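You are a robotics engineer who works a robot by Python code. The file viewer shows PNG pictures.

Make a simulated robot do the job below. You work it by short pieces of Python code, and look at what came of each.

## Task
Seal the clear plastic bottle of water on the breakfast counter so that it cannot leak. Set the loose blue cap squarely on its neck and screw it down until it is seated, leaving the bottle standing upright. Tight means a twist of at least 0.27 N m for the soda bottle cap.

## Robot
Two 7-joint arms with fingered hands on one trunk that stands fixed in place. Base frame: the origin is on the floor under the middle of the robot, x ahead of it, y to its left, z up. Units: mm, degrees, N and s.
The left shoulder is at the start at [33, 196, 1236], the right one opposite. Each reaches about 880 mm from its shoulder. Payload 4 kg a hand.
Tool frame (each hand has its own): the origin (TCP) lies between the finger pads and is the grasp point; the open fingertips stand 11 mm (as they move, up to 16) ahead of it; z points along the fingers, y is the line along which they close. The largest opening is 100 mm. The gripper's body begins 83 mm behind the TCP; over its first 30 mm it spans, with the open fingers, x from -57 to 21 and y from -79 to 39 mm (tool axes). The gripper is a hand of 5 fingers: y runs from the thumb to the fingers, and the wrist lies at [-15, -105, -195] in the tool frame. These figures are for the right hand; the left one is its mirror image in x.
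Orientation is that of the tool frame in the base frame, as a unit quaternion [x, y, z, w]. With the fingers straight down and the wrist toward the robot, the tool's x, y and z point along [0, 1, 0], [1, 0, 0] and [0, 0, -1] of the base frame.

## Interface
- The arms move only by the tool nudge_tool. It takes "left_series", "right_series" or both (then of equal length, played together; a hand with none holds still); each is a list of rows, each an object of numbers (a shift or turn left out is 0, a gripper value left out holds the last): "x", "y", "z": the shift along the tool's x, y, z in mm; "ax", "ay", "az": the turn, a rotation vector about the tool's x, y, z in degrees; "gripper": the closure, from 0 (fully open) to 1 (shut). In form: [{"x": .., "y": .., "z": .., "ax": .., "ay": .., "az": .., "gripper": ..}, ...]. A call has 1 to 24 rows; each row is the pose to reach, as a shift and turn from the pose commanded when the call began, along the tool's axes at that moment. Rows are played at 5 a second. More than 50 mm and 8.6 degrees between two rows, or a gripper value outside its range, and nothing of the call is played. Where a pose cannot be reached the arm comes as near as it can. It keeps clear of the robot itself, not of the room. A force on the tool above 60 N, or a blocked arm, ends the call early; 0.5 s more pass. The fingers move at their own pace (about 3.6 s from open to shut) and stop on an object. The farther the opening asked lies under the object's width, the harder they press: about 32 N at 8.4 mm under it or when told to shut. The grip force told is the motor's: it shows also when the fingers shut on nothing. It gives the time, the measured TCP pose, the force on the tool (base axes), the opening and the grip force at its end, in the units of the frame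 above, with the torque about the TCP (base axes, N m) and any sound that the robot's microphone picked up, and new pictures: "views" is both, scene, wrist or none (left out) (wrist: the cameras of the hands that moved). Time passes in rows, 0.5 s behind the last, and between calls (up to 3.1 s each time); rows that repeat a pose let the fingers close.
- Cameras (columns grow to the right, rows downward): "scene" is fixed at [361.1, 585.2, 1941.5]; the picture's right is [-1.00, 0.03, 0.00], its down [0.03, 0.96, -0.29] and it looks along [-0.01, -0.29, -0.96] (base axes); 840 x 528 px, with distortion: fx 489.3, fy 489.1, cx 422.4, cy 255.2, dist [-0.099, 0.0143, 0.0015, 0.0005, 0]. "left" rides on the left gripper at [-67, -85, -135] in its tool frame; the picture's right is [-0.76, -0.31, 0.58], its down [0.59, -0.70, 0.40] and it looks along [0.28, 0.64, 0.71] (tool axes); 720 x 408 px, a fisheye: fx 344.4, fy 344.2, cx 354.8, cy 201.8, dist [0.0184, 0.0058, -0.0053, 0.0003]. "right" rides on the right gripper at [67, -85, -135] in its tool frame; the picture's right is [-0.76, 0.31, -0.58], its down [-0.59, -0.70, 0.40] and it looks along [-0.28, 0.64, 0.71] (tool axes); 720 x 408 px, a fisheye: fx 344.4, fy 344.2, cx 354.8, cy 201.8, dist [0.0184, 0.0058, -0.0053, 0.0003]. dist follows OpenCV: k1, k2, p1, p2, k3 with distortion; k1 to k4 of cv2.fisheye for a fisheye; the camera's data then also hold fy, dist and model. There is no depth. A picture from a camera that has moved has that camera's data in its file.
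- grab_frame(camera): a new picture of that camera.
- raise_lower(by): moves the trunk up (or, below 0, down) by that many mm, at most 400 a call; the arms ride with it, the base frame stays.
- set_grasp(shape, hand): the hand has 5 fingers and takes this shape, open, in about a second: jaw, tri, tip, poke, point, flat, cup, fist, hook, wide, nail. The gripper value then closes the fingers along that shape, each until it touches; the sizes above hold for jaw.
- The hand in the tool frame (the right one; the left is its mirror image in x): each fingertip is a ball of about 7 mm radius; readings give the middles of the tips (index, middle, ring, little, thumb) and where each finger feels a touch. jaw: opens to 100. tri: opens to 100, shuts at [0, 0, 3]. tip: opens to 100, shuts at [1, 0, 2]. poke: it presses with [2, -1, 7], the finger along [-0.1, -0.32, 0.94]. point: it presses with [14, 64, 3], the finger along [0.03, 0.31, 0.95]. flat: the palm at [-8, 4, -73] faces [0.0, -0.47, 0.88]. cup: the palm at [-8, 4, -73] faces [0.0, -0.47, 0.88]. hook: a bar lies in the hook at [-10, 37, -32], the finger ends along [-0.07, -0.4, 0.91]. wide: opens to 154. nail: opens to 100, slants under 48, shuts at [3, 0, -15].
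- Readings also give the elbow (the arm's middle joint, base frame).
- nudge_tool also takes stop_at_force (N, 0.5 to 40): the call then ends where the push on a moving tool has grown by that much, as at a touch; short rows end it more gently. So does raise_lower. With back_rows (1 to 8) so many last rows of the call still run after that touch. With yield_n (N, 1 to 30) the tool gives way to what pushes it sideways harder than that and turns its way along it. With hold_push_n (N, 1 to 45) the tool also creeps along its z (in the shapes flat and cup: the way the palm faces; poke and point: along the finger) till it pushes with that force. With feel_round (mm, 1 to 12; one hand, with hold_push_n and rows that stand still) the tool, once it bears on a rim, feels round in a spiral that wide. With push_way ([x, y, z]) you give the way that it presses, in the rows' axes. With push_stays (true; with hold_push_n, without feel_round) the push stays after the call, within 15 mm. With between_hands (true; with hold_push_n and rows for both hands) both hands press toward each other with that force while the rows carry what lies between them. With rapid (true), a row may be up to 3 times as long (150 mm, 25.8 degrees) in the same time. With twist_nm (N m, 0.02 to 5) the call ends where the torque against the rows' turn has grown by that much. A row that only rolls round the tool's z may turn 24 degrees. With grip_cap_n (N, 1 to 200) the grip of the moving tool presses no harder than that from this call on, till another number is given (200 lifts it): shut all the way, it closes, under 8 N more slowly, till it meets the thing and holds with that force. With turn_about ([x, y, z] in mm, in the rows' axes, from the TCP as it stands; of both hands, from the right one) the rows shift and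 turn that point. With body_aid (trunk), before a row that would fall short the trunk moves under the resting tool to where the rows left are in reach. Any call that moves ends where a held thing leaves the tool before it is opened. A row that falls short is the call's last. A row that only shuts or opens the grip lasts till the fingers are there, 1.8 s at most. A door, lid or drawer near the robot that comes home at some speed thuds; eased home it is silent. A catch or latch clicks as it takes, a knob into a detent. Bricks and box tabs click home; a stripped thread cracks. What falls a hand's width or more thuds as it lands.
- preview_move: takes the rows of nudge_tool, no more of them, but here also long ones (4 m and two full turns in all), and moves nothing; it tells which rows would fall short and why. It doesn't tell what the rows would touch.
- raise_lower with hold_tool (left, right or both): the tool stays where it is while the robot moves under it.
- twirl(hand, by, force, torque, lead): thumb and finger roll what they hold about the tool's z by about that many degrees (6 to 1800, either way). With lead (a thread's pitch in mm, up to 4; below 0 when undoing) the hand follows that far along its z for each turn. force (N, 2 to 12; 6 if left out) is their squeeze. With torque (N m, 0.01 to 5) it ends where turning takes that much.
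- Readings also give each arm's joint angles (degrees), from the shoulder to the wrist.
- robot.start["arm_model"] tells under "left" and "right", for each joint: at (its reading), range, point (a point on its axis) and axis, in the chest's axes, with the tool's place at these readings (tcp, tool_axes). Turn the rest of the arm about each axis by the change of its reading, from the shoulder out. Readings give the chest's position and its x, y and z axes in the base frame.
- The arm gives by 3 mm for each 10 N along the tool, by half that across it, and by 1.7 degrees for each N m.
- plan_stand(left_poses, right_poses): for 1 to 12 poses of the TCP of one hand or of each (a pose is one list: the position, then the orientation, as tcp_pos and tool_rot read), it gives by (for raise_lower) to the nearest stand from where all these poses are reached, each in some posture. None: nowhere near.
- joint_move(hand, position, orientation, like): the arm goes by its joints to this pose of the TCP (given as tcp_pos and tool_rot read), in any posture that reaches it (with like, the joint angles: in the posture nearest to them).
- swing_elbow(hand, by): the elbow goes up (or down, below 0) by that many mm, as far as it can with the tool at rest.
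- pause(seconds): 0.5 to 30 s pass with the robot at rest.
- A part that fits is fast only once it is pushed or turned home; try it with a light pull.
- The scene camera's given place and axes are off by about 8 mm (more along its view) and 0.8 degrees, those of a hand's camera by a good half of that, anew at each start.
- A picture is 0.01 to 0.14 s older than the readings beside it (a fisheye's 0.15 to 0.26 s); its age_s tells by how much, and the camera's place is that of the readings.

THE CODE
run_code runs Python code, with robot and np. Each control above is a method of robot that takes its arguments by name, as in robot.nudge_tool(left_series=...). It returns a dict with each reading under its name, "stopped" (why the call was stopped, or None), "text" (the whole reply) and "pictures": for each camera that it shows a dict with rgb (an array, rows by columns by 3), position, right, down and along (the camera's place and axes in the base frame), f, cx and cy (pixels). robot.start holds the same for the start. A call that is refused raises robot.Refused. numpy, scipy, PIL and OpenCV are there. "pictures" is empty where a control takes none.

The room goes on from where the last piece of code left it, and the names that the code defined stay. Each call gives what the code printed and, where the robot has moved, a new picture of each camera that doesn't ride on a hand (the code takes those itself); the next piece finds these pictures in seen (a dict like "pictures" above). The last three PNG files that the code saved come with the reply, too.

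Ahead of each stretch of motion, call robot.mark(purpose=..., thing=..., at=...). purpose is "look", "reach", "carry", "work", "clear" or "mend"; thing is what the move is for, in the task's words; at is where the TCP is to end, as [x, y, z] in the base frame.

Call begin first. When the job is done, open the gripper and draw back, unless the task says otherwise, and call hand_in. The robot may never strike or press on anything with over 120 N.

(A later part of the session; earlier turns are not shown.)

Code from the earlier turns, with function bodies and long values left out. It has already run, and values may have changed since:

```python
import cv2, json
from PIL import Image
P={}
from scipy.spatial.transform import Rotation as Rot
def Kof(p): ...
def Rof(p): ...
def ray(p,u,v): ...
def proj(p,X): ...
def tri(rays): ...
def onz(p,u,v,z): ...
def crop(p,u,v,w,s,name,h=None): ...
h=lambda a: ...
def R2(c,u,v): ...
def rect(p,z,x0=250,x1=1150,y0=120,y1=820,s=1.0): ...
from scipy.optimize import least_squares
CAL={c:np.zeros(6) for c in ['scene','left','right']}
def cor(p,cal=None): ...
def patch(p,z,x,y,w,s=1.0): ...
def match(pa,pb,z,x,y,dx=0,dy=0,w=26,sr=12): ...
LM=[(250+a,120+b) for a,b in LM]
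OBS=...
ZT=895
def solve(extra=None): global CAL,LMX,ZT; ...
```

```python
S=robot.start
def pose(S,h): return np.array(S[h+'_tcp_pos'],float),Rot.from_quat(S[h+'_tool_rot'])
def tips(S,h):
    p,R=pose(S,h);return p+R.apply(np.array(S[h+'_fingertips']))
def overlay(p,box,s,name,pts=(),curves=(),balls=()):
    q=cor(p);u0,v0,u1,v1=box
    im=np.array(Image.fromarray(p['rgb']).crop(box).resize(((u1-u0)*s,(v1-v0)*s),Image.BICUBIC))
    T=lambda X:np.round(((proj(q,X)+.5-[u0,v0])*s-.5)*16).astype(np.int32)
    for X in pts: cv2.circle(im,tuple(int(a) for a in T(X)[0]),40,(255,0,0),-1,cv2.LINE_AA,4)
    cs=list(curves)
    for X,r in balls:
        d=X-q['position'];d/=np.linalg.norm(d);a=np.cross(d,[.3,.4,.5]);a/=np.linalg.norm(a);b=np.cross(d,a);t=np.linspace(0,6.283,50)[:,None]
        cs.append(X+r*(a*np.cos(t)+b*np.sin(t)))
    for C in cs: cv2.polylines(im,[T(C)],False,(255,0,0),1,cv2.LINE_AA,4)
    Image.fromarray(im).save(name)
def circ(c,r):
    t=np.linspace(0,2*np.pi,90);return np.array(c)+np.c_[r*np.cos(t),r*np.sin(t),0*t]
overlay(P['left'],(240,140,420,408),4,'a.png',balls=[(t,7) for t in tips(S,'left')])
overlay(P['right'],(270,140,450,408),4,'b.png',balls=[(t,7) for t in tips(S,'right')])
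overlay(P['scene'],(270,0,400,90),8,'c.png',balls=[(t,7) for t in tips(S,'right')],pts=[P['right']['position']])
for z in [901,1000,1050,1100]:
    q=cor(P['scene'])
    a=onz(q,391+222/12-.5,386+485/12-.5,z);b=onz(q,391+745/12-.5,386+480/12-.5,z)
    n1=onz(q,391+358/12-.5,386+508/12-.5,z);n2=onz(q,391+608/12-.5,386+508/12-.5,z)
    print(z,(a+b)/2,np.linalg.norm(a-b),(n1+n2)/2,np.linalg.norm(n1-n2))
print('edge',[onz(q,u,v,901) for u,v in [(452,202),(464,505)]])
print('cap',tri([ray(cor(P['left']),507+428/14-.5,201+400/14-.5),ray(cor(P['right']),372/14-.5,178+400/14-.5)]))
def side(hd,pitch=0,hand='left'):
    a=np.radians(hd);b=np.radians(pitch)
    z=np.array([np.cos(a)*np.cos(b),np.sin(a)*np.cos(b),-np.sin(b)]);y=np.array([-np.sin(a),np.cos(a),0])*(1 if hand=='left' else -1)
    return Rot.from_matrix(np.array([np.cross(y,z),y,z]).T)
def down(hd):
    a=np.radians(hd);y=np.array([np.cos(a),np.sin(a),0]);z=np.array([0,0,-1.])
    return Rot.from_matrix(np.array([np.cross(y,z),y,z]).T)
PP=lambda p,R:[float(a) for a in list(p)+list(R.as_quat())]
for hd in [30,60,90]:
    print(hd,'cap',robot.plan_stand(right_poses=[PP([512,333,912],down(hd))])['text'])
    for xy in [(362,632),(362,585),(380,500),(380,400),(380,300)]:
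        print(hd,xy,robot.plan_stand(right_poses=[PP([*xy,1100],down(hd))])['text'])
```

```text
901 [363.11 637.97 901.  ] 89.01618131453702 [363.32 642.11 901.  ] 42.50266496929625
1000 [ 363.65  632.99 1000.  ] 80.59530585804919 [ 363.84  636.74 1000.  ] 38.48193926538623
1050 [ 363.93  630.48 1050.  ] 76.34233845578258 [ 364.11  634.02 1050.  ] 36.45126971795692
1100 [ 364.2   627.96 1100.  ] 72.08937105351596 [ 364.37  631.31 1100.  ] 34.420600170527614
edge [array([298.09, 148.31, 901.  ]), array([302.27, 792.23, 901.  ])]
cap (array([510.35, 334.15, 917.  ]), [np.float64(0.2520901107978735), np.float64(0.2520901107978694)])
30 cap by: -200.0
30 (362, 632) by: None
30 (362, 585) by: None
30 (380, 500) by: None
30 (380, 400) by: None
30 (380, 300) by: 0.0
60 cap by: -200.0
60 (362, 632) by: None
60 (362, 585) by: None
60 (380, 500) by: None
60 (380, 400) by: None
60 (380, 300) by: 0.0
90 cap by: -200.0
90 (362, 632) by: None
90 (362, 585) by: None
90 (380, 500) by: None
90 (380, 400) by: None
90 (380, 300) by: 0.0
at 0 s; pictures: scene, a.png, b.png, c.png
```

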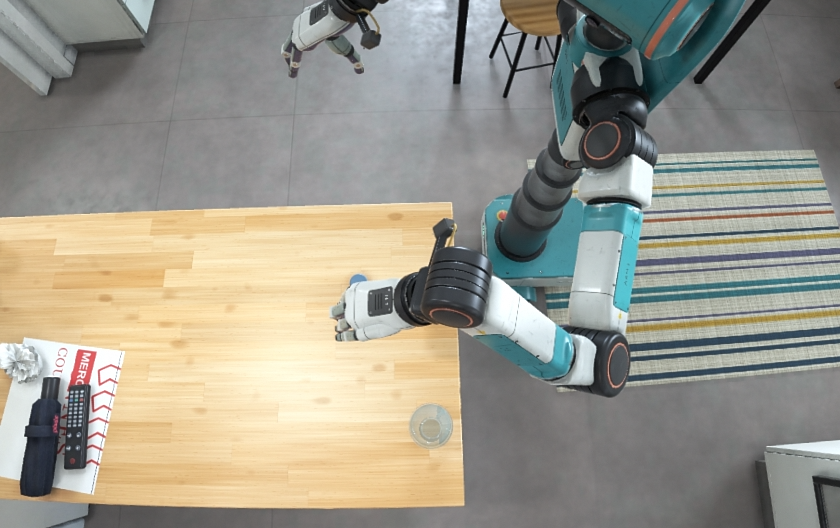

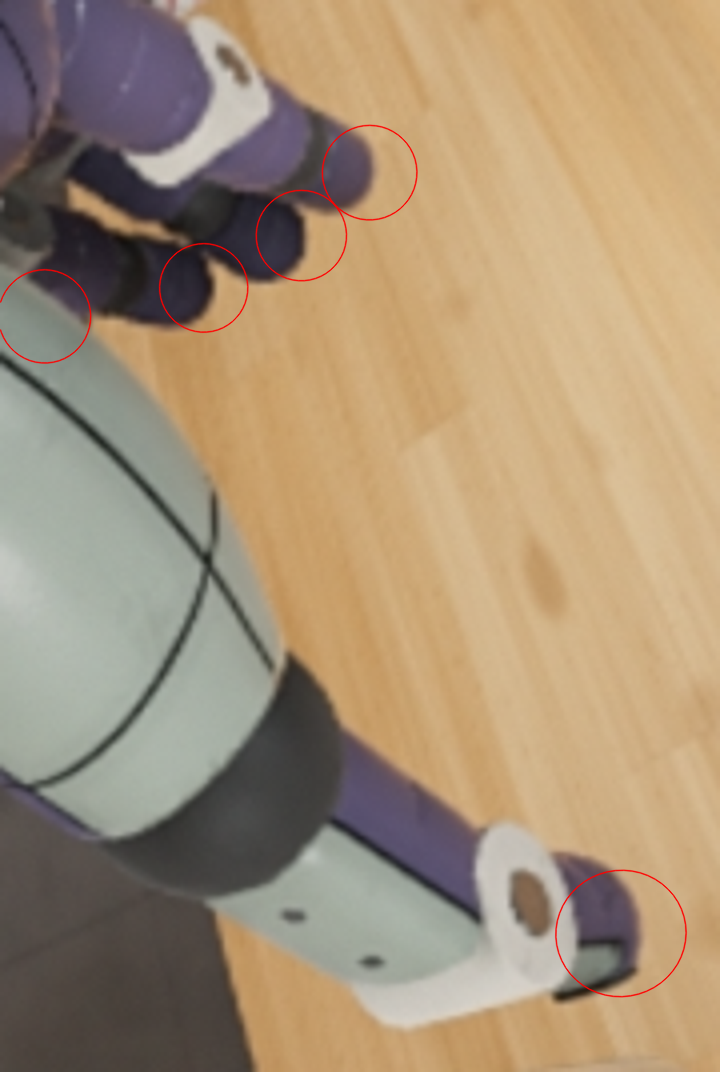

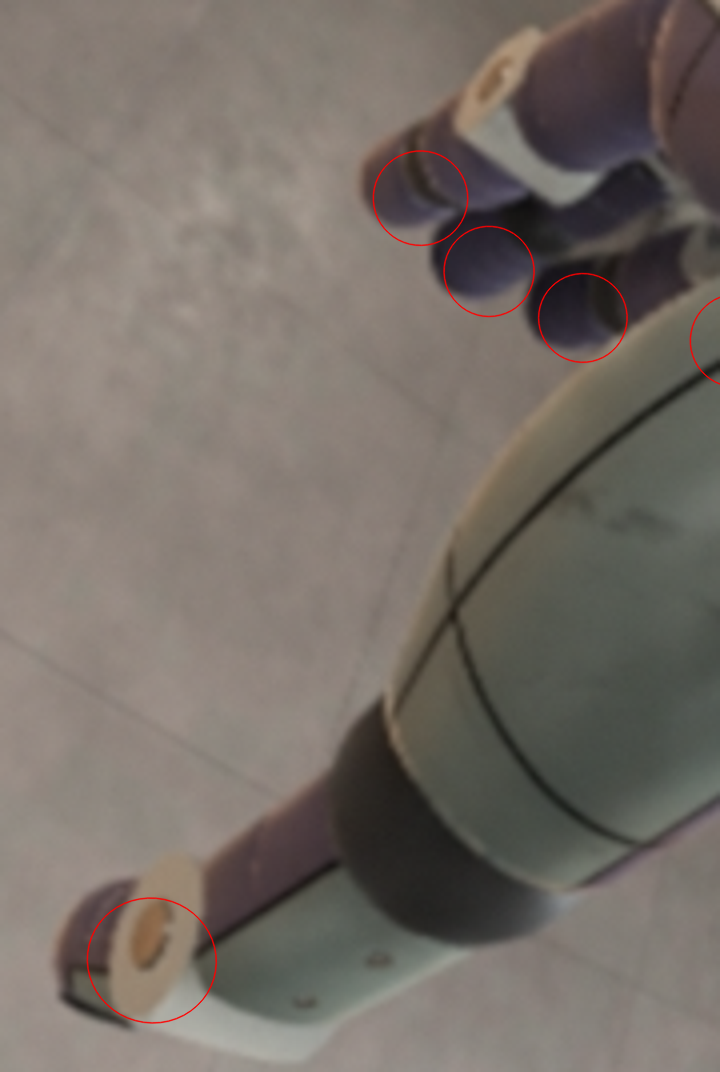

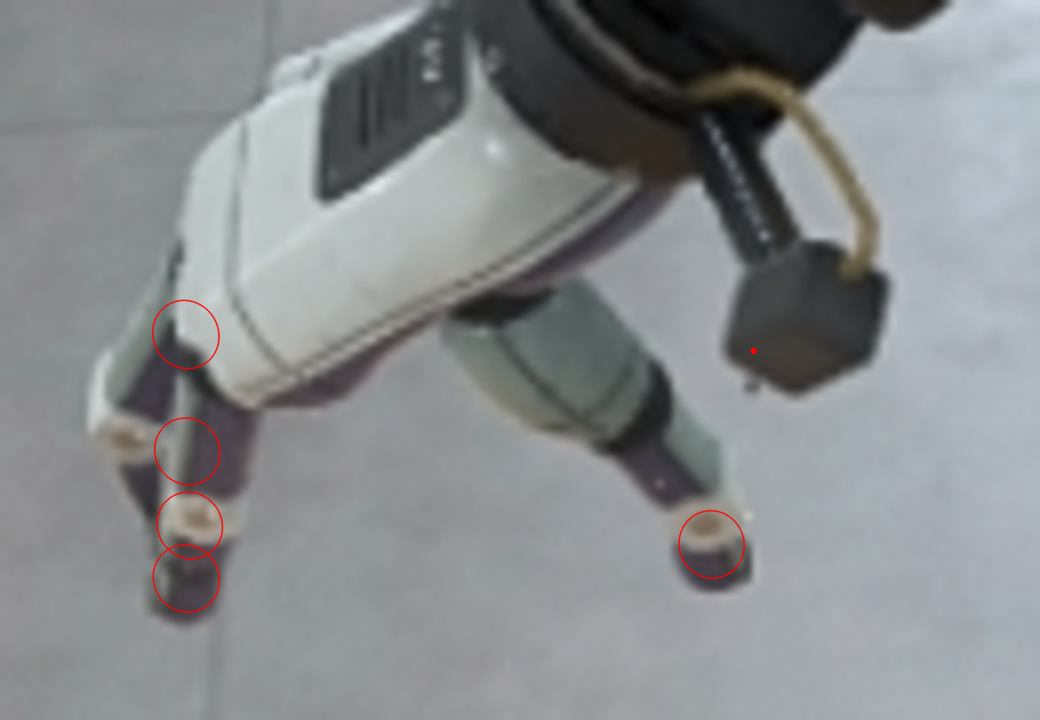

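```python
TIPOBS=[]
def addtips(p,S,h,box0,s,d,sig=1.0,nom=None):
    pp,R=pose(S,h); T=tips(S,h) if nom is None else pp+R.apply(nom)
    for i,(u,v) in d.items(): TIPOBS.append((p,T[i],np.array([box0[0]+(u+.5)/s-.5,box0[1]+(v+.5)/s-.5]),sig))
nomR=np.array([[5.9,55,0],[-11,57,4],[-28,57.7,0],[-43,53,-21],[0,-58,3.3]]);nomL=nomR*[-1,1,1]
addtips(P['left'],S,'left',(240,140),4,{0:(328,166),1:(260,237),2:(169,284),4:(576,917)},nom=nomL)
addtips(P['right'],S,'right',(270,140),4,{0:(407,182),1:(476,254),2:(570,303),4:(120,944)},nom=nomR)
addtips(P['scene'],S,'right',(270,0),8,{0:(183,591),4:(715,557)},0.7,nom=nomR)
def tipres(cal): return np.concatenate([(proj(cor(p,cal),X)[0]-uv)/sg for p,X,uv,sg in TIPOBS])
def solve():
    global CAL,ZT,LMX
    n=len(LM)
    def unpack(v): return {'scene':v[0:6],'left':v[6:12],'right':v[12:18]},v[18],v[19:19+2*n].reshape(-1,2)
    groups={}
    for p,i,uv in OBS: groups.setdefault(id(p),[p,[],[]]);groups[id(p)][1].append(i);groups[id(p)][2].append(uv)
    def f(v):
        cal,z,L=unpack(v);r=[];E=v[19+2*n:].reshape(-1,6)
        for (p,ii,uv),e in zip(groups.values(),E):
            c2=dict(cal);c2[p['cam']]=cal[p['cam']]+e*(p['cam']!='scene')
            r.append(((proj(cor(p,c2),np.c_[L[ii],np.full(len(ii),z)])-np.array(uv))/0.3).ravel())
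            r.append(e/np.array([.3,.3,.3,.08,.08,.08]))
        r.append(cal['scene']/np.array([8,8,12,.8,.8,.8]))
        for c in['left','right']: r.append(cal[c]/np.array([4.5,4.5,6,.45,.45,.45]))
        r.append((L-np.array(LM)).ravel()/300)
        r.append(tipres(cal))
        return np.concatenate(r)
    s=least_squares(f,np.r_[CAL['scene'],CAL['left'],CAL['right'],ZT,np.ravel(LM),np.zeros(6*len(groups))],loss='soft_l1',f_scale=2)
    CAL,ZT,LMX=unpack(s.x); sd=np.sqrt(np.diag(np.linalg.inv(s.jac.T@s.jac)))
    print(CAL,ZT,'rms',np.sqrt(np.mean(s.fun**2)),'sd',sd[:21]);print('tips',tipres(CAL))
solve()
def report():
    q=cor(P['scene'])
    for z in [ZT,1000,1050,1100]:
        a=onz(q,391+222/12-.5,386+485/12-.5,z);b=onz(q,391+745/12-.5,386+480/12-.5,z)
        n1=onz(q,391+358/12-.5,386+508/12-.5,z);n2=onz(q,391+608/12-.5,386+508/12-.5,z)
        print(z,(a+b)/2,np.linalg.norm(a-b),(n1+n2)/2,np.linalg.norm(n1-n2))
    print('edge',[onz(q,u,v,ZT) for u,v in [(452,202),(464,505)]])
    print('cap',tri([ray(cor(P['left']),507+428/14-.5,201+400/14-.5),ray(cor(P['right']),372/14-.5,178+400/14-.5)]))
report()
AM=S['arm_model']
def fk(h,q,chest=None):
    m=AM[h];R=np.eye(3);t=np.zeros(3);pts=[]
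    for i in range(7):
        a=np.array(m['axis'][i]);a=a/np.linalg.norm(a);p=np.array(m['point'][i]);pts.append(R@p+t)
        Ri=Rot.from_rotvec(a*np.radians(q[i]-m['at'][i])).as_matrix()
        t=t+R@(p-Ri@p);R=R@Ri
    pts.append(R@np.array(m['tcp'])+t);Rt=R@np.array(m['tool_axes']).T
    cp,cR=chest if chest is not None else (np.array(S['chest position']),np.array(S['chest axes']).T)
    return np.array(pts)@cR.T+cp,Rot.from_matrix(cR@Rt)
print(fk('left',S['left_joint angles'])[0]); print(fk('right',S['right_joint angles'])[0])
for hd in [-30,-15,0,15,30,45]:
  print(hd,[robot.plan_stand(left_poses=[PP([366,635,985],side(hd,pt))])['text'] for pt in [0,15,30]])
```

```text
{'scene': array([-9.63, -3.81, -3.14, -0.13, -0.31, -0.34]), 'left': array([ 8.91,  1.82, -3.43, -0.2 ,  0.43, -0.68]), 'right': array([ 2.54,  0.36,  0.2 , -0.02, -0.27, -0.24])} 899.9500026469403 rms 0.3023202706675078 sd [3.78 3.98 2.64 0.23 0.24 0.13 0.63 0.63 0.96 0.13 0.16 0.15 0.58 0.63 0.82 0.15 0.16 0.13 2.47 1.11 0.81]
tips [ 0.77  0.23  1.11 -0.75  0.42 -0.39 -1.23  1.04 -0.66  0.04 -0.53 -0.7  -0.01 -0.23  0.78  0.39  0.15 -0.38 -0.81 -0.2 ]
899.9500026469403 [358.44 632.28 899.95] 88.94248317441911 [358.65 636.41 899.95] 42.46711228040741
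1000 [ 359.61  627.48 1000.  ] 80.43236859985544 [ 359.79  631.22 1000.  ] 38.403812288564275
1050 [ 360.19  625.09 1050.  ] 76.17943766546826 [ 360.37  628.63 1050.  ] 36.37317755625916
1100 [ 360.78  622.69 1100.  ] 71.92650673108103 [ 360.94  626.03 1100.  ] 34.34254282395404
edge [array([295.7 , 142.1 , 899.95]), array([296.95, 786.11, 899.95])]
cap (array([506.75, 329.68, 916.02]), [np.float64(0.4817921521140173), np.float64(0.48179215211389376)])
[[  32.98  125.   1236.34]
 [  32.97  196.   1236.32]
 [  49.31  296.01 1218.2 ]
 [ 109.18  529.65 1196.98]
 [ 184.97  527.37 1270.89]
 [ 321.26  462.6  1424.58]
 [ 354.53  462.78 1380.8 ]
 [ 427.23  448.2  1230.02]]
[[  33.   -125.4  1236.39]
 [  33.01 -196.4  1236.4 ]
 [ 122.12 -230.06 1275.43]
 [ 337.62 -280.15 1373.8 ]
 [ 380.27 -188.83 1406.16]
 [ 413.48   19.69 1448.78]
 [ 446.87   19.68 1405.  ]
 [ 519.78   34.62 1254.43]]
-30 ['by: 0.0', 'by: 0.0', 'by: 0.0']
-15 ['by: 0.0', 'by: 0.0', 'by: 0.0']
0 ['by: 0.0', 'by: 0.0', 'by: 0.0']
15 ['by: 0.0', 'by: 0.0', 'by: 0.0']
30 ['by: 0.0', 'by: 0.0', 'by: 0.0']
45 ['by: 0.0', 'by: 0.0', 'by: 0.0']
at 0 s; pictures: scene
```

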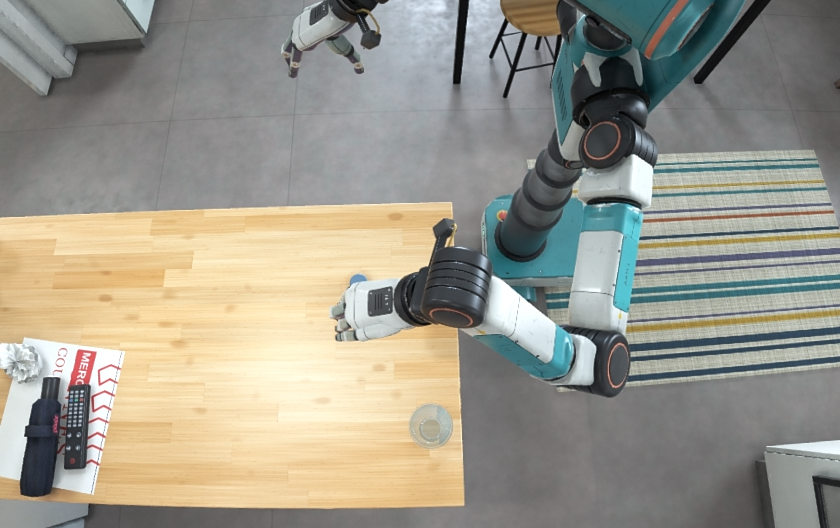

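```python
CMD={h:pose(S,h) for h in ['left','right']}
def rows(h,poses,grip=None):
    p0,R0=CMD[h];out=[]
    for k,(p,R) in enumerate(poses):
        d=R0.inv().apply(np.array(p,float)-p0);a=(R0.inv()*R).as_rotvec(degrees=True)
        r=dict(zip(['x','y','z','ax','ay','az'],[float(v) for v in np.r_[d,a]]))
        if grip is not None:
            g=grip[k] if np.ndim(grip) else grip
            if g is not None: r['gripper']=float(g)
        out.append(r)
    return out
def prev(h,poses):
    r=robot.preview_move(**{h+'_series':rows(h,poses)});return r
for hd in [60,75,90,105]:
    r=prev('right',[([507,330,1050],down(hd)),([507,330,980],down(hd)),([507,330,911],down(hd))]);print(hd,r['text'])
print(r.keys())
for xy in [(370,210),(420,210),(380,250)]:
    print('R',xy,prev('right',[([*xy,1150],down(70))]+[([*xy,1105],down(a)) for a in [90,120,150,180,150,120,90,60,30,0,-30,-60]])['text'])
for xy in [(400,250),(400,350),(450,300)]:
    print('L',xy,prev('left',[([*xy,1150],down(0))]+[([*xy,1105],down(a)) for a in [30,60,90,120,60,0,-30,-60,-90,-120,-150]])['text'])
```

```text
60 every row is in reach
right fingertips at the last pose, as now bent (base frame): [[529.0, 380.0, 912.0], [545.0, 373.0, 908.0], [560.0, 364.0, 912.0], [571.0, 353.0, 933.0], [478.0, 279.0, 909.0]]
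75 right hand would fall short: row 1, 2, 3 (row 1: joint 7 at its end (1 is at the shoulder); short by 36.0 mm and 8.0 degrees; another posture of the arm reaches the last pose; with body_aid the robot looks for a place from which the rows are in reach)
right fingertips at the last pose, as now bent (base frame): [[515.0, 384.0, 912.0], [532.0, 381.0, 908.0], [549.0, 377.0, 912.0], [562.0, 369.0, 933.0], [492.0, 273.0, 909.0]]
90 right hand would fall short: row 1, 2, 3 (row 1: joint 7 at its end (1 is at the shoulder); short by 88.0 mm and 22.0 degrees; the last pose is in reach with the trunk moved by -50.0 mm; with body_aid the robot looks for a place from which the rows are in reach)
right fingertips at the last pose, as now bent (base frame): [[501.0, 384.0, 912.0], [518.0, 386.0, 908.0], [535.0, 386.0, 912.0], [550.0, 382.0, 933.0], [507.0, 271.0, 909.0]]
105 right hand would fall short: row 1, 2, 3 (row 1: joint 7 at its end (1 is at the shoulder); short by 127.0 mm and 37.0 degrees; the last pose is in reach with the trunk moved by -200.0 mm; with body_aid the robot looks for a place from which the rows are in reach)
right fingertips at the last pose, as now bent (base frame): [[487.0, 380.0, 912.0], [503.0, 387.0, 908.0], [519.0, 391.0, 912.0], [535.0, 391.0, 933.0], [522.0, 273.0, 909.0]]
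dict_keys(['stopped', 'text', 'right hand would fall short', 'right fingertips at the last pose, as now bent (base frame)', 'pictures'])
R (370, 210) right hand would fall short: row 2, 3, 4, 5, 6, 7, 8, 13 (row 2: joint 7 at its end (1 is at the shoulder); short by 5.0 mm and 2.0 degrees; no clear posture reaches the last pose from here; it does with the tool turned by [13.0, 7.0, 0.0] degrees about the base axes; with body_aid the robot looks for a place from which the rows are in reach)
right fingertips at the last pose, as now bent (base frame): [[402.0, 164.0, 1106.0], [388.0, 154.0, 1102.0], [374.0, 145.0, 1106.0], [359.0, 141.0, 1126.0], [341.0, 259.0, 1103.0]]
R (420, 210) right hand would fall short: row 2, 3, 4, 5, 6, 7, 8, 9, 13 (row 2: joint 7 at its end (1 is at the shoulder); short by 20.0 mm and 9.0 degrees; no clear posture reaches the last pose from here; it does with the tool turned by [13.0, 7.0, 0.0] degrees about the base axes; with body_aid the robot looks for a place from which the rows are in reach)
right fingertips at the last pose, as now bent (base frame): [[452.0, 164.0, 1106.0], [438.0, 154.0, 1102.0], [424.0, 145.0, 1106.0], [409.0, 141.0, 1127.0], [391.0, 259.0, 1103.0]]
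R (380, 250) right hand would fall short: row 2, 3, 4, 5, 6, 7, 8, 13 (row 2: joint 7 at its end (1 is at the shoulder); short by 7.0 mm and 3.0 degrees; no clear posture reaches the last pose from here; it does with the tool turned by [13.0, 7.0, 0.0] degrees about the base axes; with body_aid the robot looks for a place from which the rows are in reach)
right fingertips at the last pose, as now bent (base frame): [[412.0, 204.0, 1106.0], [398.0, 194.0, 1102.0], [384.0, 185.0, 1106.0], [369.0, 181.0, 1127.0], [351.0, 299.0, 1103.0]]
L (400, 250) every row is in reach
left fingertips at the last pose, as now bent (base frame): [[349.0, 228.0, 1106.0], [356.0, 212.0, 1102.0], [363.0, 197.0, 1106.0], [375.0, 187.0, 1127.0], [449.0, 280.0, 1103.0]]
L (400, 350) every row is in reach
left fingertips at the last pose, as now bent (base frame): [[349.0, 328.0, 1106.0], [355.0, 312.0, 1102.0], [363.0, 297.0, 1106.0], [375.0, 287.0, 1127.0], [449.0, 380.0, 1103.0]]
L (450, 300) every row is in reach
left fingertips at the last pose, as now bent (base frame): [[399.0, 278.0, 1106.0], [405.0, 262.0, 1102.0], [413.0, 247.0, 1106.0], [425.0, 237.0, 1127.0], [499.0, 330.0, 1103.0]]
at 0 s; pictures: scene
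```

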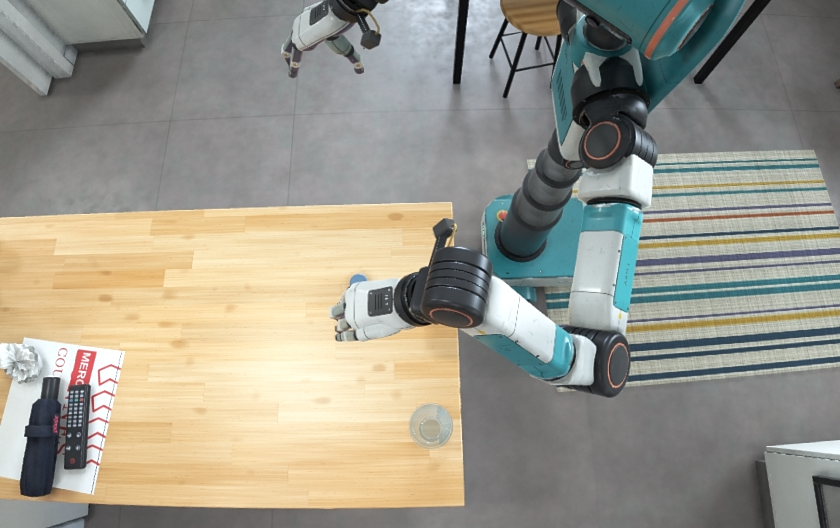

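```python
from scipy.spatial.transform import Slerp
def short(r): return r['text'].split('\n')[0][:260]
for hd in [20,30,40,50,55,60,65]:
    r=prev('right',[([507,330,1000],down(hd)),([507,330,915],down(hd)),([517,340,910],down(hd)),([527,350,910],down(hd))]);print(hd,short(r))
for xy in [(370,210),(400,210),(370,240),(400,240)]:
    print('R+',xy,short(prev('right',[([507,330,1000],down(50)),([*xy,1180],down(60))]+[([*xy,1105],down(a)) for a in [70,75,80,85,90]])))
    print('R-',xy,short(prev('right',[([507,330,1000],down(50)),([*xy,1180],down(60))]+[([*xy,1105],down(a)) for a in [0,-20,-30,-40,-50]])))
for hd in [0,15]:
  for h2 in [-30,-45,-60]:
    R=side(hd);z=R.apply([0,0,1]);B=np.array([360,626,985.])
    print('L',hd,h2,short(prev('left',[(B-120*z+[0,0,80],R),(B-110*z,R),(B+12*z,R),(B+12*z+[0,0,25],R),([380,210,1010],side(h2)),([380,210,985],side(h2))])))
crop(P['left'],390,388,50,8,'a.png',20)
for z in [900,1000,1050,1100,1150]: print(onz(cor(P['left']),393,405,z))
```

```text
20 right hand would fall short: row 2, 3, 4 (row 2: joint 2 at its end (1 is at the shoulder); short by 76.0 mm and 0.0 degrees; no clear posture reaches the last pose from here; it does with the tool turned by [14.0, -6.0, 0.0] degrees about the base axes; with 
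30 right hand would fall short: row 3, 4 (row 3: joint 2 at its end (1 is at the shoulder); short by 8.0 mm and 0.0 degrees; no clear posture reaches the last pose from here; it does with the tool turned by [14.0, -4.0, 0.0] degrees about the base axes; with body
40 right hand would fall short: row 4 (row 4: joint 2 at its end (1 is at the shoulder); short by 14.0 mm and 0.0 degrees; the last pose is in reach with the trunk moved by -150.0 mm; with body_aid the robot looks for a place from which the rows are in reach)
50 right hand would fall short: row 4 (row 4: joint 2 at its end (1 is at the shoulder); short by 10.0 mm and 0.0 degrees; the last pose is in reach with the trunk moved by -150.0 mm; with body_aid the robot looks for a place from which the rows are in reach)
55 right hand would fall short: row 4 (row 4: joint 2 at its end (1 is at the shoulder); short by 10.0 mm and 0.0 degrees; the last pose is in reach with the trunk moved by -150.0 mm; with body_aid the robot looks for a place from which the rows are in reach)
60 right hand would fall short: row 4 (row 4: joint 2, 7 at its end (1 is at the shoulder); short by 10.0 mm and 0.0 degrees; the last pose is in reach with the trunk moved by -200.0 mm; with body_aid the robot looks for a place from which the rows are in reach)
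65 right hand would fall short: row 3, 4 (row 3: joint 7 at its end (1 is at the shoulder); short by 13.0 mm and 0.0 degrees; the last pose is in reach with the trunk moved by -200.0 mm; with body_aid the robot looks for a place from which the rows are in reach)
R+ (370, 210) every row is in reach
R- (370, 210) every row is in reach
R+ (400, 210) right hand would fall short: row 7 (row 7: joint 7 at its end (1 is at the shoulder); short by 1.0 mm and 6.0 degrees; another posture of the arm reaches the last pose; with body_aid the robot looks for a place from which the rows are in reach)
R- (400, 210) every row is in reach
R+ (370, 240) every row is in reach
R- (370, 240) right hand would fall short: row 6, 7 (row 6: joint 2, 6 at its end (1 is at the shoulder); short by 3.0 mm and 6.0 degrees; no clear posture reaches the last pose from here; it does with the tool turned by [11.0, 10.0, 0.0] degrees about the base axes; with b
R+ (400, 240) right hand would fall short: row 7 (row 7: joint 7 at its end (1 is at the shoulder); short by 1.0 mm and 6.0 degrees; another posture of the arm reaches the last pose; with body_aid the robot looks for a place from which the rows are in reach)
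R- (400, 240) right hand would fall short: row 6, 7 (row 6: joint 2, 6 at its end (1 is at the shoulder); short by 1.0 mm and 5.0 degrees; no clear posture reaches the last pose from here; it does with the tool turned by [11.0, 10.0, 0.0] degrees about the base axes; with b
L 0 -30 every row is in reach
L 0 -45 every row is in reach
L 0 -60 every row is in reach
L 15 -30 every row is in reach
L 15 -45 every row is in reach
L 15 -60 every row is in reach
[398.7  622.65 900.  ]
[ 387.    568.67 1000.  ]
[ 381.15  541.69 1050.  ]
[ 375.3  514.7 1100. ]
[ 369.45  487.71 1150.  ]
at 0 s; pictures: scene, a.png
```

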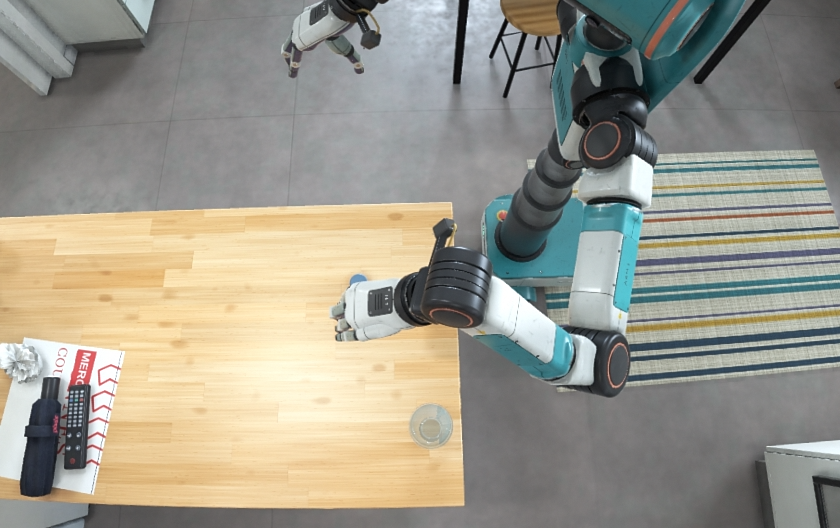

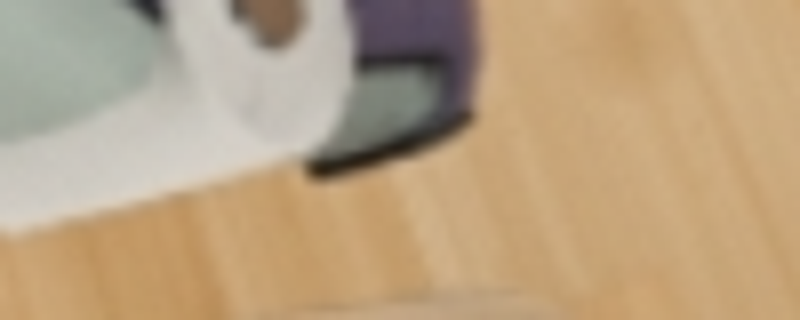

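```python
from math import comb
def ease(n,a=0.2):
    t=(np.arange(n)+.5)/n;v=np.minimum(1,np.minimum(t,1-t)/a+0.1);s=np.cumsum(v);return s/s[-1]
def path(h,ctrl,R1,n,s=None):
    p0,R0=CMD[h];C=np.array([p0]+list(ctrl),float);k=len(C)-1;sl=Slerp([0,1],Rot.concatenate([R0,R1]))
    return [(sum(comb(k,i)*t**i*(1-t)**(k-i)*C[i] for i in range(k+1)),sl(min(t,1))) for t in (ease(n) if s is None else s)]
def steps(h,ps):
    ps=[CMD[h]]+ps
    return max(np.linalg.norm(np.array(a[0])-b[0]) for a,b in zip(ps,ps[1:])),max(np.degrees((a[1].inv()*b[1]).magnitude()) for a,b in zip(ps,ps[1:]))
LOG=[]
def show(r,hs=('left','right')):
    print('t',r['time_s'],'stopped',r['stopped'])
    for k,v in r.items():
        if k in('text','pictures','stopped','time_s','chest axes','trunk travel left (down, up)'):continue
        if k.startswith(('left','right')) and not k.startswith(tuple(hs)):continue
        print(' ',k,v)
def go(L=None,R=None,gl=None,gr=None,**kw):
    global last
    a={}
    if L:a['left_series']=rows('left',L,gl)
    if R:a['right_series']=rows('right',R,gr)
    r=robot.nudge_tool(**a,**kw);last=r;LOG.append(r)
    for h,ps in(('left',L),('right',R)):
        if ps: CMD[h]=(np.array(ps[-1][0],float),ps[-1][1]) if not r['stopped'] else pose(r,h)
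    show(r);return r
PICS=[]
def snap(c):
    p=robot.grab_frame(camera=c)['pictures'][c];p['cam']=c;PICS.append(p);return p
B=np.array([360,626,985.]);RL=side(10);zL=RL.apply([0,0,1])
pl=path('left',[[290,490,1215],[235,590,1130],B-115*zL+[0,0,25]],RL,22)
pr=path('right',[[510,280,1200],[505,328,985]],down(50),22)
print(steps('left',pl),steps('right',pr))
print(short(prev('left',pl)),short(prev('right',pr)))
KP=np.r_[nomL,[[0,75,-30],[50,70,-40],[0,40,-90],[58,30,-90],[15,-105,-195],[-67,-85,-135]]]
for p,R in pl:
    X=p+R.apply(KP);d=np.hypot(X[:,0]-360,X[:,1]-626);i=d.argmin();print(p,round(d[i]),round(X[i,2]),'wrist',X[-2])
```

```text
(np.float64(22.049557495453506), np.float64(6.845807408768388)) (np.float64(24.76198744825146), np.float64(2.7120382247972765))
every row is in reach every row is in reach
[ 430.29  449.   1224.72] 153 1314 wrist [ 322.63  464.63 1418.21]
[ 420.16  452.24 1223.74] 139 1313 wrist [ 305.84  469.46 1413.24]
[ 405.41  457.48 1221.78] 119 1309 wrist [ 281.16  476.51 1404.75]
[ 386.73  465.09 1218.27] 94 1302 wrist [ 249.6   485.34 1391.65]
[ 367.34  474.26 1213.18] 74 1293 wrist [ 216.55  494.27 1374.85]
[ 349.47  484.01 1206.88] 67 1281 wrist [ 185.99  502.08 1355.96]
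[ 333.09  494.2  1199.43] 50 1237 wrist [ 158.07  508.65 1335.2 ]
[ 318.19  504.7  1190.85] 41 1225 wrist [ 132.93  513.92 1312.79]
[ 304.75  515.37 1181.19] 49 1211 wrist [ 110.71  517.81 1288.97]
[ 292.74  526.08 1170.48] 57 1220 wrist [  91.49  520.29 1263.99]
[ 282.13  536.69 1158.76] 61 1206 wrist [  75.37  521.34 1238.07]
[ 272.91  547.07 1146.08] 66 1157 wrist [  62.4   520.97 1211.47]
[ 265.06  557.08 1132.46] 73 1142 wrist [  52.6   519.18 1184.42]
[ 258.54  566.58 1117.94] 82 1141 wrist [  45.99  516.01 1157.14]
[ 253.35  575.45 1102.58] 91 1124 wrist [  42.54  511.51 1129.87]
[ 249.45  583.53 1086.39] 100 1106 wrist [  42.2   505.73 1102.8 ]
[ 246.82  590.71 1069.43] 109 1086 wrist [  44.91  498.73 1076.14]
[ 245.45  596.84 1051.72] 116 1049 wrist [  50.56  490.59 1050.05]
[ 245.26  601.34 1035.27] 121 1029 wrist [  58.01  482.38 1027.31]
[ 245.75  604.01 1022.65] 123 1014 wrist [  64.99  475.72 1010.78]
[ 246.37  605.44 1014.16] 124 1004 wrist [  70.23  471.08 1000.1 ]
[ 246.75  606.03 1010.  ] 125 999 wrist [ 72.94 468.76 995.  ]
at 0 s; pictures: scene
```

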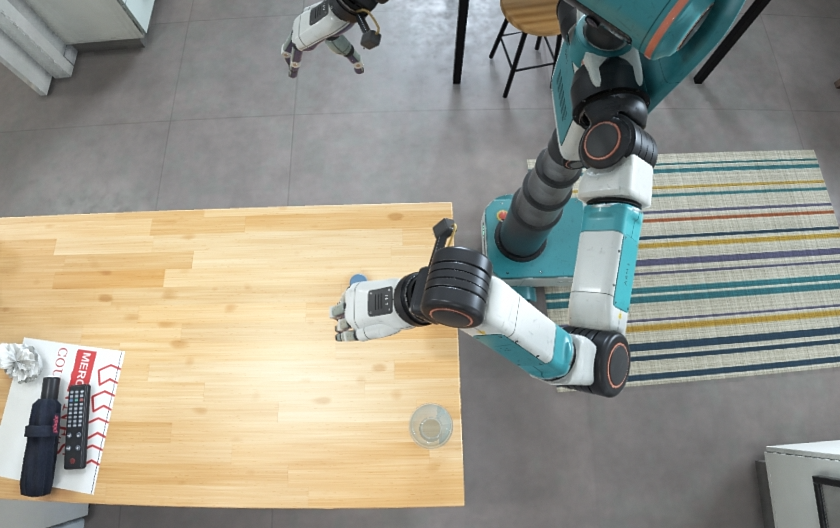

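```python
pl=path('left',[[265,475,1215],[228,565,1130],B-115*zL+[0,0,20]],RL,22)
print(steps('left',pl),short(prev('left',pl)))
robot.mark(purpose='reach',thing='blue cap (right hand) and bottle (left hand)',at=[505,328,985])
r=robot.set_grasp(shape='tri',hand='right');print(r['right_fingertips'])
r=go(pl,pr,gr=0.35)
S1=r
a=snap('left');b=snap('right');sc1=snap('scene');L1,R1=a,b
overlay(a,(0,0,720,408),2,'a.png',curves=[circ([360,626,z],39) for z in [900,1000]]+[circ([360,626,1100],17)])
overlay(b,(0,0,720,408),2,'b.png',curves=[circ([506.8,329.7,z],19.5) for z in [900,916]])
```

```text
(np.float64(23.290518557629188), np.float64(6.845807408768388)) every row is in reach
[[8.4, 55.9, 0.1], [-8.3, 56.7, 4.1], [-23.2, -15.1, -34.8], [-35.1, -13.7, -42.2], [0.1, -58.1, 3.5]]
t 6.5 stopped None
  left_tcp_pos [246.7, 607.3, 1004.2]
  left_tool_rot [-0.06, 0.704, 0.061, 0.705]
  left_contact_force [0.5, -0.6, 0.3]
  left_wrist_torque [0.01, -0.01, -0.02]
  left_grip_width 99.9
  left_gripper_force 0.1
  left_shape jaw
  left_fingertips [[-6.1, 54.5, 0.1], [10.3, 57.1, 3.9], [28.1, 58.0, 0.3], [43.0, 52.4, -21.0], [0.7, -58.0, 3.3]]
  left_joint angles [40.9, -3.6, 114.0, 123.2, 54.5, -79.1, 10.7]
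  left_elbow [235.7, 201.5, 958.8]
  right_tcp_pos [504.9, 325.4, 985.2]
  right_tool_rot [0.342, 0.94, 0.002, 0.0]
  right_contact_force [0.1, 0.4, -0.4]
  right_wrist_torque [-0.02, 0.0, -0.01]
  right_grip_width 65.3
  right_gripper_force 0.1
  right_shape tri
  right_fingertips [[9.1, 38.4, 3.9], [-9.2, 39.6, 3.9], [-23.6, -17.0, -40.4], [-32.9, -15.7, -49.5], [-0.9, -39.9, 3.1]]
  right_joint angles [89.2, -16.3, -95.6, 63.1, -113.1, 53.0, -141.9]
  right_elbow [351.2, -71.5, 1216.0]
  left joints allow a turn about the tool's z of [200.0, -60.0]
  right joints allow a turn about the tool's z of [30.0, -10.0]
  chest position [22.2, -0.1, 1236.6]
at 7 s; pictures: scene, a.png, b.png
```

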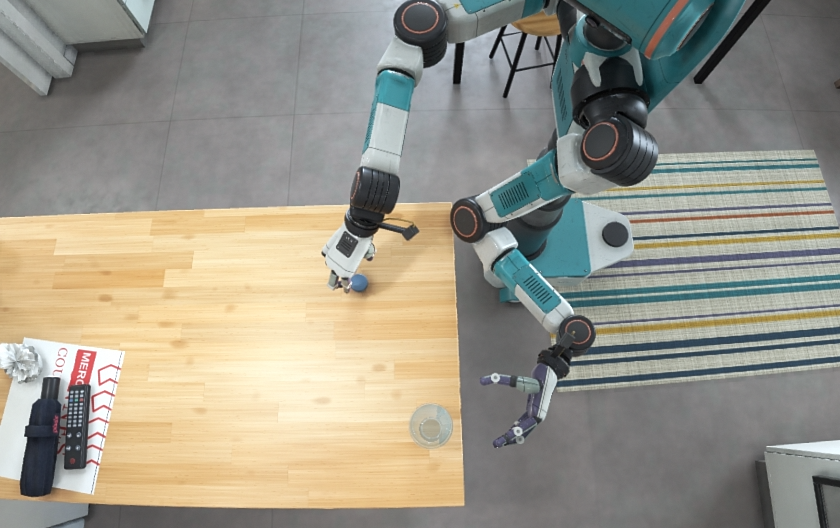

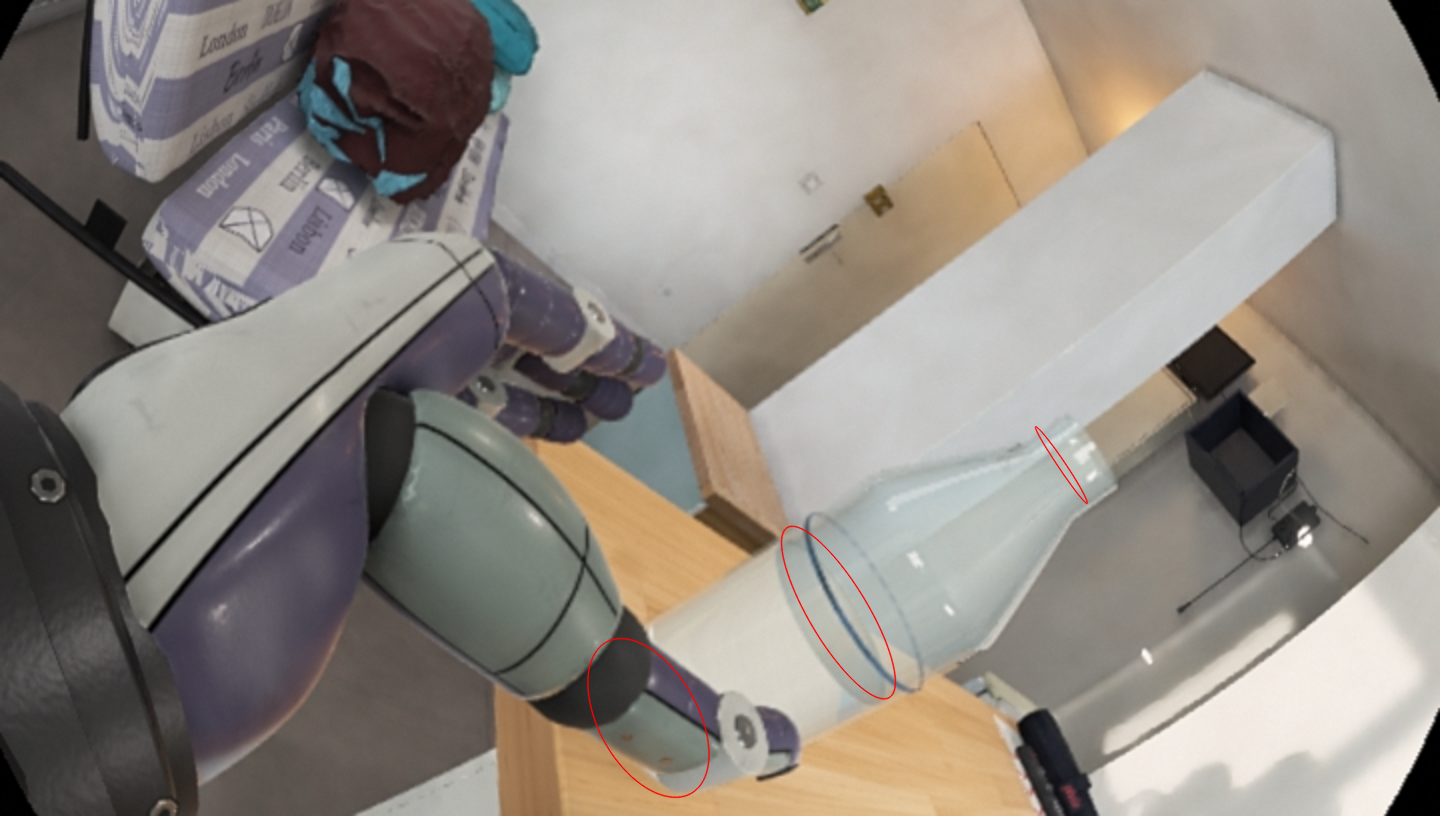

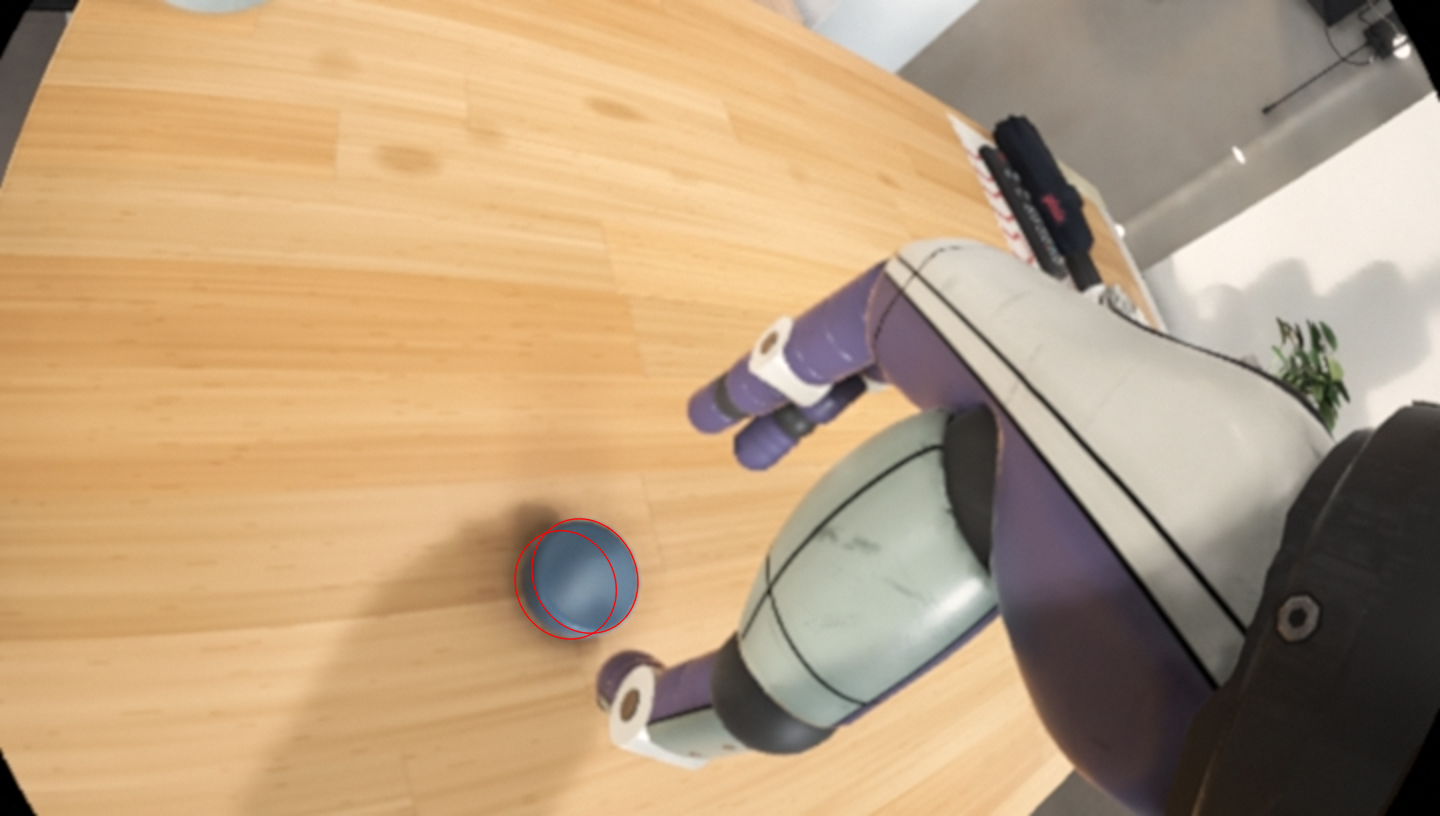

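```python
def fko(h,q):
    X,R=fk(h,q);return X[-1]+R.apply(OFF[h]),R,X
OFF={}
for h_ in['left','right']:
    o=[]
    for s_ in(S,S1):
        X,R=fk(h_,s_[h_+'_joint angles']);p,Rr=pose(s_,h_);o.append(R.inv().apply(p-X[-1]));print(h_,o[-1],p-X[-1],(R.inv()*Rr).as_rotvec(degrees=True),X[3],s_[h_+'_elbow'])
    OFF[h_]=np.mean(o,0)
def jac(h,q):
    p,R,X=fko(h,q);J=np.zeros((6,7))
    for i in range(7):
        q2=np.array(q,float);q2[i]+=.1;p2,R2_,_=fko(h,q2);J[:,i]=np.r_[(p2-p)/1000,(R2_*R.inv()).as_rotvec()]/np.radians(.1)
    return p,R,J
def ik(h,q,p1,R1,it=6):
    q=np.array(q,float)
    for _ in range(it):
        p,R,J=jac(h,q);e=np.r_[(p1-p)/1000,(R1*R.inv()).as_rotvec()]
        if np.linalg.norm(e)<2e-4:break
        q+=np.degrees(J.T@np.linalg.solve(J@J.T+1e-5*np.eye(6),e))
    return q
for h_,ps in(('left',pl),('right',pr)):
    q=S[h_+'_joint angles']
    for p,R in ps:q=ik(h_,q,p,R)
    print(h_,q,S1[h_+'_joint angles'])
def manifold(h,q,p,R,sgn,n=40,st=8):
    out=[];pv=None
    for k in range(n):
        _,_,J=jac(h,q);v=np.linalg.svd(J)[2][-1]
        v=v*np.sign(v[0])*sgn if pv is None else v*np.sign(v@pv);pv=v
        q=ik(h,q+st*v,p,R);out.append(q)
    return out
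q0=np.array(S1['left_joint angles']);M=manifold('left',q0,*CMD['left'],-1,30)
for q in M:
    dev=[fko('left',q0+(q-q0)*t)[0]-CMD['left'][0] for t in[.5]]
    print(q.round(),fk('left',q)[0][3].round(),dev[0].round())
```

```text
left [-0.72  8.06  4.95] [ 8.07 -0.7  -4.92] [0.39 0.01 0.18] [ 109.18  529.65 1196.98] [108.2, 530.2, 1197.1]
left [3.12 0.74 7.23] [ 7.02  1.97 -3.07] [0.06 0.36 0.09] [237.34 202.08 959.08] [235.7, 201.5, 958.8]
right [1.28 8.7  4.48] [ 8.72  1.28 -4.43] [ 0.39 -0.04 -0.  ] [ 337.62 -280.15 1373.8 ] [334.6, -280.3, 1374.7]
right [-4.57  5.05  4.87] [ 6.8   0.94 -4.81] [ 0.29  0.38 -0.06] [ 353.18  -71.03 1215.26] [351.2, -71.5, 1216.0]
left [ 35.99  -6.62 110.06 124.    56.13 -73.99  13.9 ] [40.9, -3.6, 114.0, 123.2, 54.5, -79.1, 10.7]
right [  88.83  -16.43  -95.     62.29 -112.49   53.42 -143.12] [89.2, -16.3, -95.6, 63.1, -113.1, 53.0, -141.9]
[ 37.  -6. 111. 124.  56. -75.  13.] [218. 186. 946.] [-1.  3.  1.]
[ 32.  -8. 107. 124.  57. -70.  16.] [196. 178. 933.] [-1.  3.  1.]
[ 28.  -9. 104. 124.  59. -66.  19.] [172. 171. 922.] [-2.  4.  2.]
[ 23. -10. 100. 124.  60. -62.  22.] [148. 165. 913.] [-2.  6.  3.]
[ 18. -11.  96. 124.  60. -58.  25.] [123. 162. 906.] [-3.  8.  4.]
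[ 14. -11.  92. 124.  61. -53.  28.] [ 98. 160. 900.] [-4. 10.  6.]
[  9. -11.  89. 124.  61. -49.  31.] [ 72. 160. 896.] [-5. 13.  8.]
[  4. -11.  85. 124.  61. -45.  34.] [ 46. 161. 894.] [-6. 16. 11.]
[ -0. -10.  81. 124.  61. -40.  38.] [ 21. 164. 894.] [-7. 19. 14.]
[ -5. -10.  78. 124.  60. -36.  41.] [ -4. 168. 895.] [-9. 23. 17.]
[ -9.  -9.  75. 124.  59. -32.  46.] [-27. 174. 898.] [-10.  28.  20.]
[-13.  -7.  72. 124.  57. -29.  50.] [-48. 181. 902.] [-12.  32.  23.]
[-16.  -6.  69. 124.  54. -25.  55.] [-67. 188. 907.] [-14.  37.  25.]
[-19.  -5.  67. 124.  51. -23.  60.] [-84. 195. 912.] [-16.  42.  27.]
[-22.  -4.  65. 124.  47. -20.  66.] [-98. 202. 918.] [-19.  47.  28.]
[-24.  -3.  63. 124.  43. -18.  72.] [-110.  208.  923.] [-22.  52.  28.]
[-26.  -1.  61. 124.  38. -17.  78.] [-119.  214.  928.] [-25.  57.  28.]
[-28.  -1.  60. 124.  34. -16.  83.] [-128.  219.  932.] [-28.  62.  28.]
[-29.   0.  59. 124.  29. -15.  89.] [-135.  224.  937.] [-32.  67.  27.]
[-31.   1.  58. 124.  24. -14.  95.] [-141.  228.  941.] [-36.  72.  26.]
[-32.   2.  57. 124.  19. -13. 101.] [-146.  233.  945.] [-40.  76.  25.]
[-33.   3.  57. 124.  14. -13. 107.] [-152.  237.  948.] [-45.  80.  24.]
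[-34.   3.  56. 124.   8. -13. 113.] [-156.  241.  952.] [-49.  85.  23.]
[-35.   4.  55. 124.   3. -13. 119.] [-161.  245.  956.] [-54.  89.  22.]
[-36.   5.  55. 124.  -2. -13. 125.] [-165.  248.  959.] [-59.  93.  22.]
[-37.   5.  54. 124.  -7. -13. 131.] [-169.  253.  963.] [-64.  97.  21.]
[-38.   6.  53. 124. -12. -13. 137.] [-173.  257.  967.] [-69. 101.  21.]
[-39.   7.  53. 124. -18. -13. 143.] [-177.  261.  971.] [-74. 105.  21.]
[-40.   8.  52. 124. -23. -14. 149.] [-181.  266.  976.] [-79. 109.  22.]
[-41.   9.  51. 124. -28. -15. 155.] [-186.  271.  981.] [-85. 113.  22.]
at 7 s; pictures: none, as the robot has not moved
```

```python
def addobs(p,thr=0.8,sr=8,ref=None):
    ref=ref or P['left'];n=0
    for i,(x,y) in enumerate(LMX):
        if np.linalg.norm(np.array([x,y,ZT])-p['position'])>2.0*(p['position'][2]-ZT):continue
        m=match(cor(ref),cor(p),ZT,x,y,w=22,sr=sr)
        if m and m[2]>thr: OBS.append((p,i,proj(cor(p),[m[0],m[1],ZT])[0]));n+=1;print(i,np.array([m[0]-x,m[1]-y,m[2]]),end=';')
    print('added',n)
addobs(R1)
solve();report()
def sideview(p,c,name,w=70,z0=880,z1=1150,s=4,marks=()):
    q=cor(p);d=np.array([c[0],c[1],0.])-q['position']*[1,1,0];d/=np.linalg.norm(d);e=np.array([d[1],-d[0],0])
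    U,Z=np.meshgrid(np.arange(-w,w,1/s),np.arange(z1,z0,-1/s))
    X=np.array([c[0],c[1],0])+U.reshape(-1,1)*e+Z.reshape(-1,1)*[0,0,1]
    uv=proj(q,X).astype(np.float32);im=cv2.remap(p['rgb'],uv[:,0].reshape(U.shape),uv[:,1].reshape(U.shape),cv2.INTER_CUBIC)
    for z in range(int(np.ceil(z0/10))*10,int(z1),10):
        y=int((z1-z)*s);cv2.line(im,(0,y),(12,y),(255,0,0));cv2.putText(im,str(z),(14,y+4),0,.4,(255,0,0))
    for u in marks:
        x=int(round((u+w)*s));im[::6,x]=(255,0,0);im[1::6,x]=(255,0,0)
    if name:Image.fromarray(im).save(name)
    print('right of view is',e);return im
sideview(L1,(360,626),'a.png',marks=(-39,-17,0,17,39))
overlay(R1,(245,245,335,335),10,'b.png',curves=[circ([506.8,329.7,z],19.5) for z in [900,916]])
overlay(sc1,(395,340,595,470),6,'c.png',balls=[(t,7) for t in tips(S1,'left')],curves=[circ([360,626,1040],39),circ([360,626,1115],17)])
```

```text
20 [ 0.61 -0.35  0.99];21 [ 0.31 -0.31  0.99];22 [ 0.14 -0.31  0.99];23 [ 0.12 -0.33  0.99];24 [-0.3  -0.46  0.99];added 5
{'scene': array([-8.59, -4.13, -3.41, -0.16, -0.39, -0.32]), 'left': array([ 8.97,  1.95, -3.22, -0.17,  0.41, -0.68]), 'right': array([ 2.35,  0.36,  0.11, -0.01, -0.22, -0.21])} 899.4965088907604 rms 0.30126221360205024 sd [3.35 3.92 2.3  0.22 0.21 0.11 0.62 0.55 0.8  0.12 0.15 0.14 0.5  0.61 0.78 0.15 0.12 0.12 1.68 0.89 0.72]
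tips [ 0.79  0.18  1.13 -0.77  0.41 -0.4  -1.17  1.21 -0.68  0.07 -0.57 -0.68 -0.07 -0.24  1.02  0.38  0.19 -0.31 -0.84 -0.2 ]
899.4965088907604 [358.81 632.65 899.5 ] 89.01015453495823 [359.01 636.79 899.5 ] 42.49950259891677
1000 [ 359.85  627.79 1000.  ] 80.46152049496833 [ 360.03  631.52 1000.  ] 38.417803196214955
1050 [ 360.36  625.36 1050.  ] 76.2086164686306 [ 360.53  628.9  1050.  ] 36.38717751463274
1100 [ 360.88  622.94 1100.  ] 71.95571244229274 [ 361.04  626.29 1100.  ] 34.35655183305059
edge [array([296.08, 142.23, 899.5 ]), array([297.25, 786.6 , 899.5 ])]
cap (array([507.18, 329.79, 915.61]), [np.float64(0.49847351460710826), np.float64(0.49847351460706724)])
right of view is [ 0.5  -0.86  0.  ]
at 7 s; pictures: a.png, b.png, c.png
```

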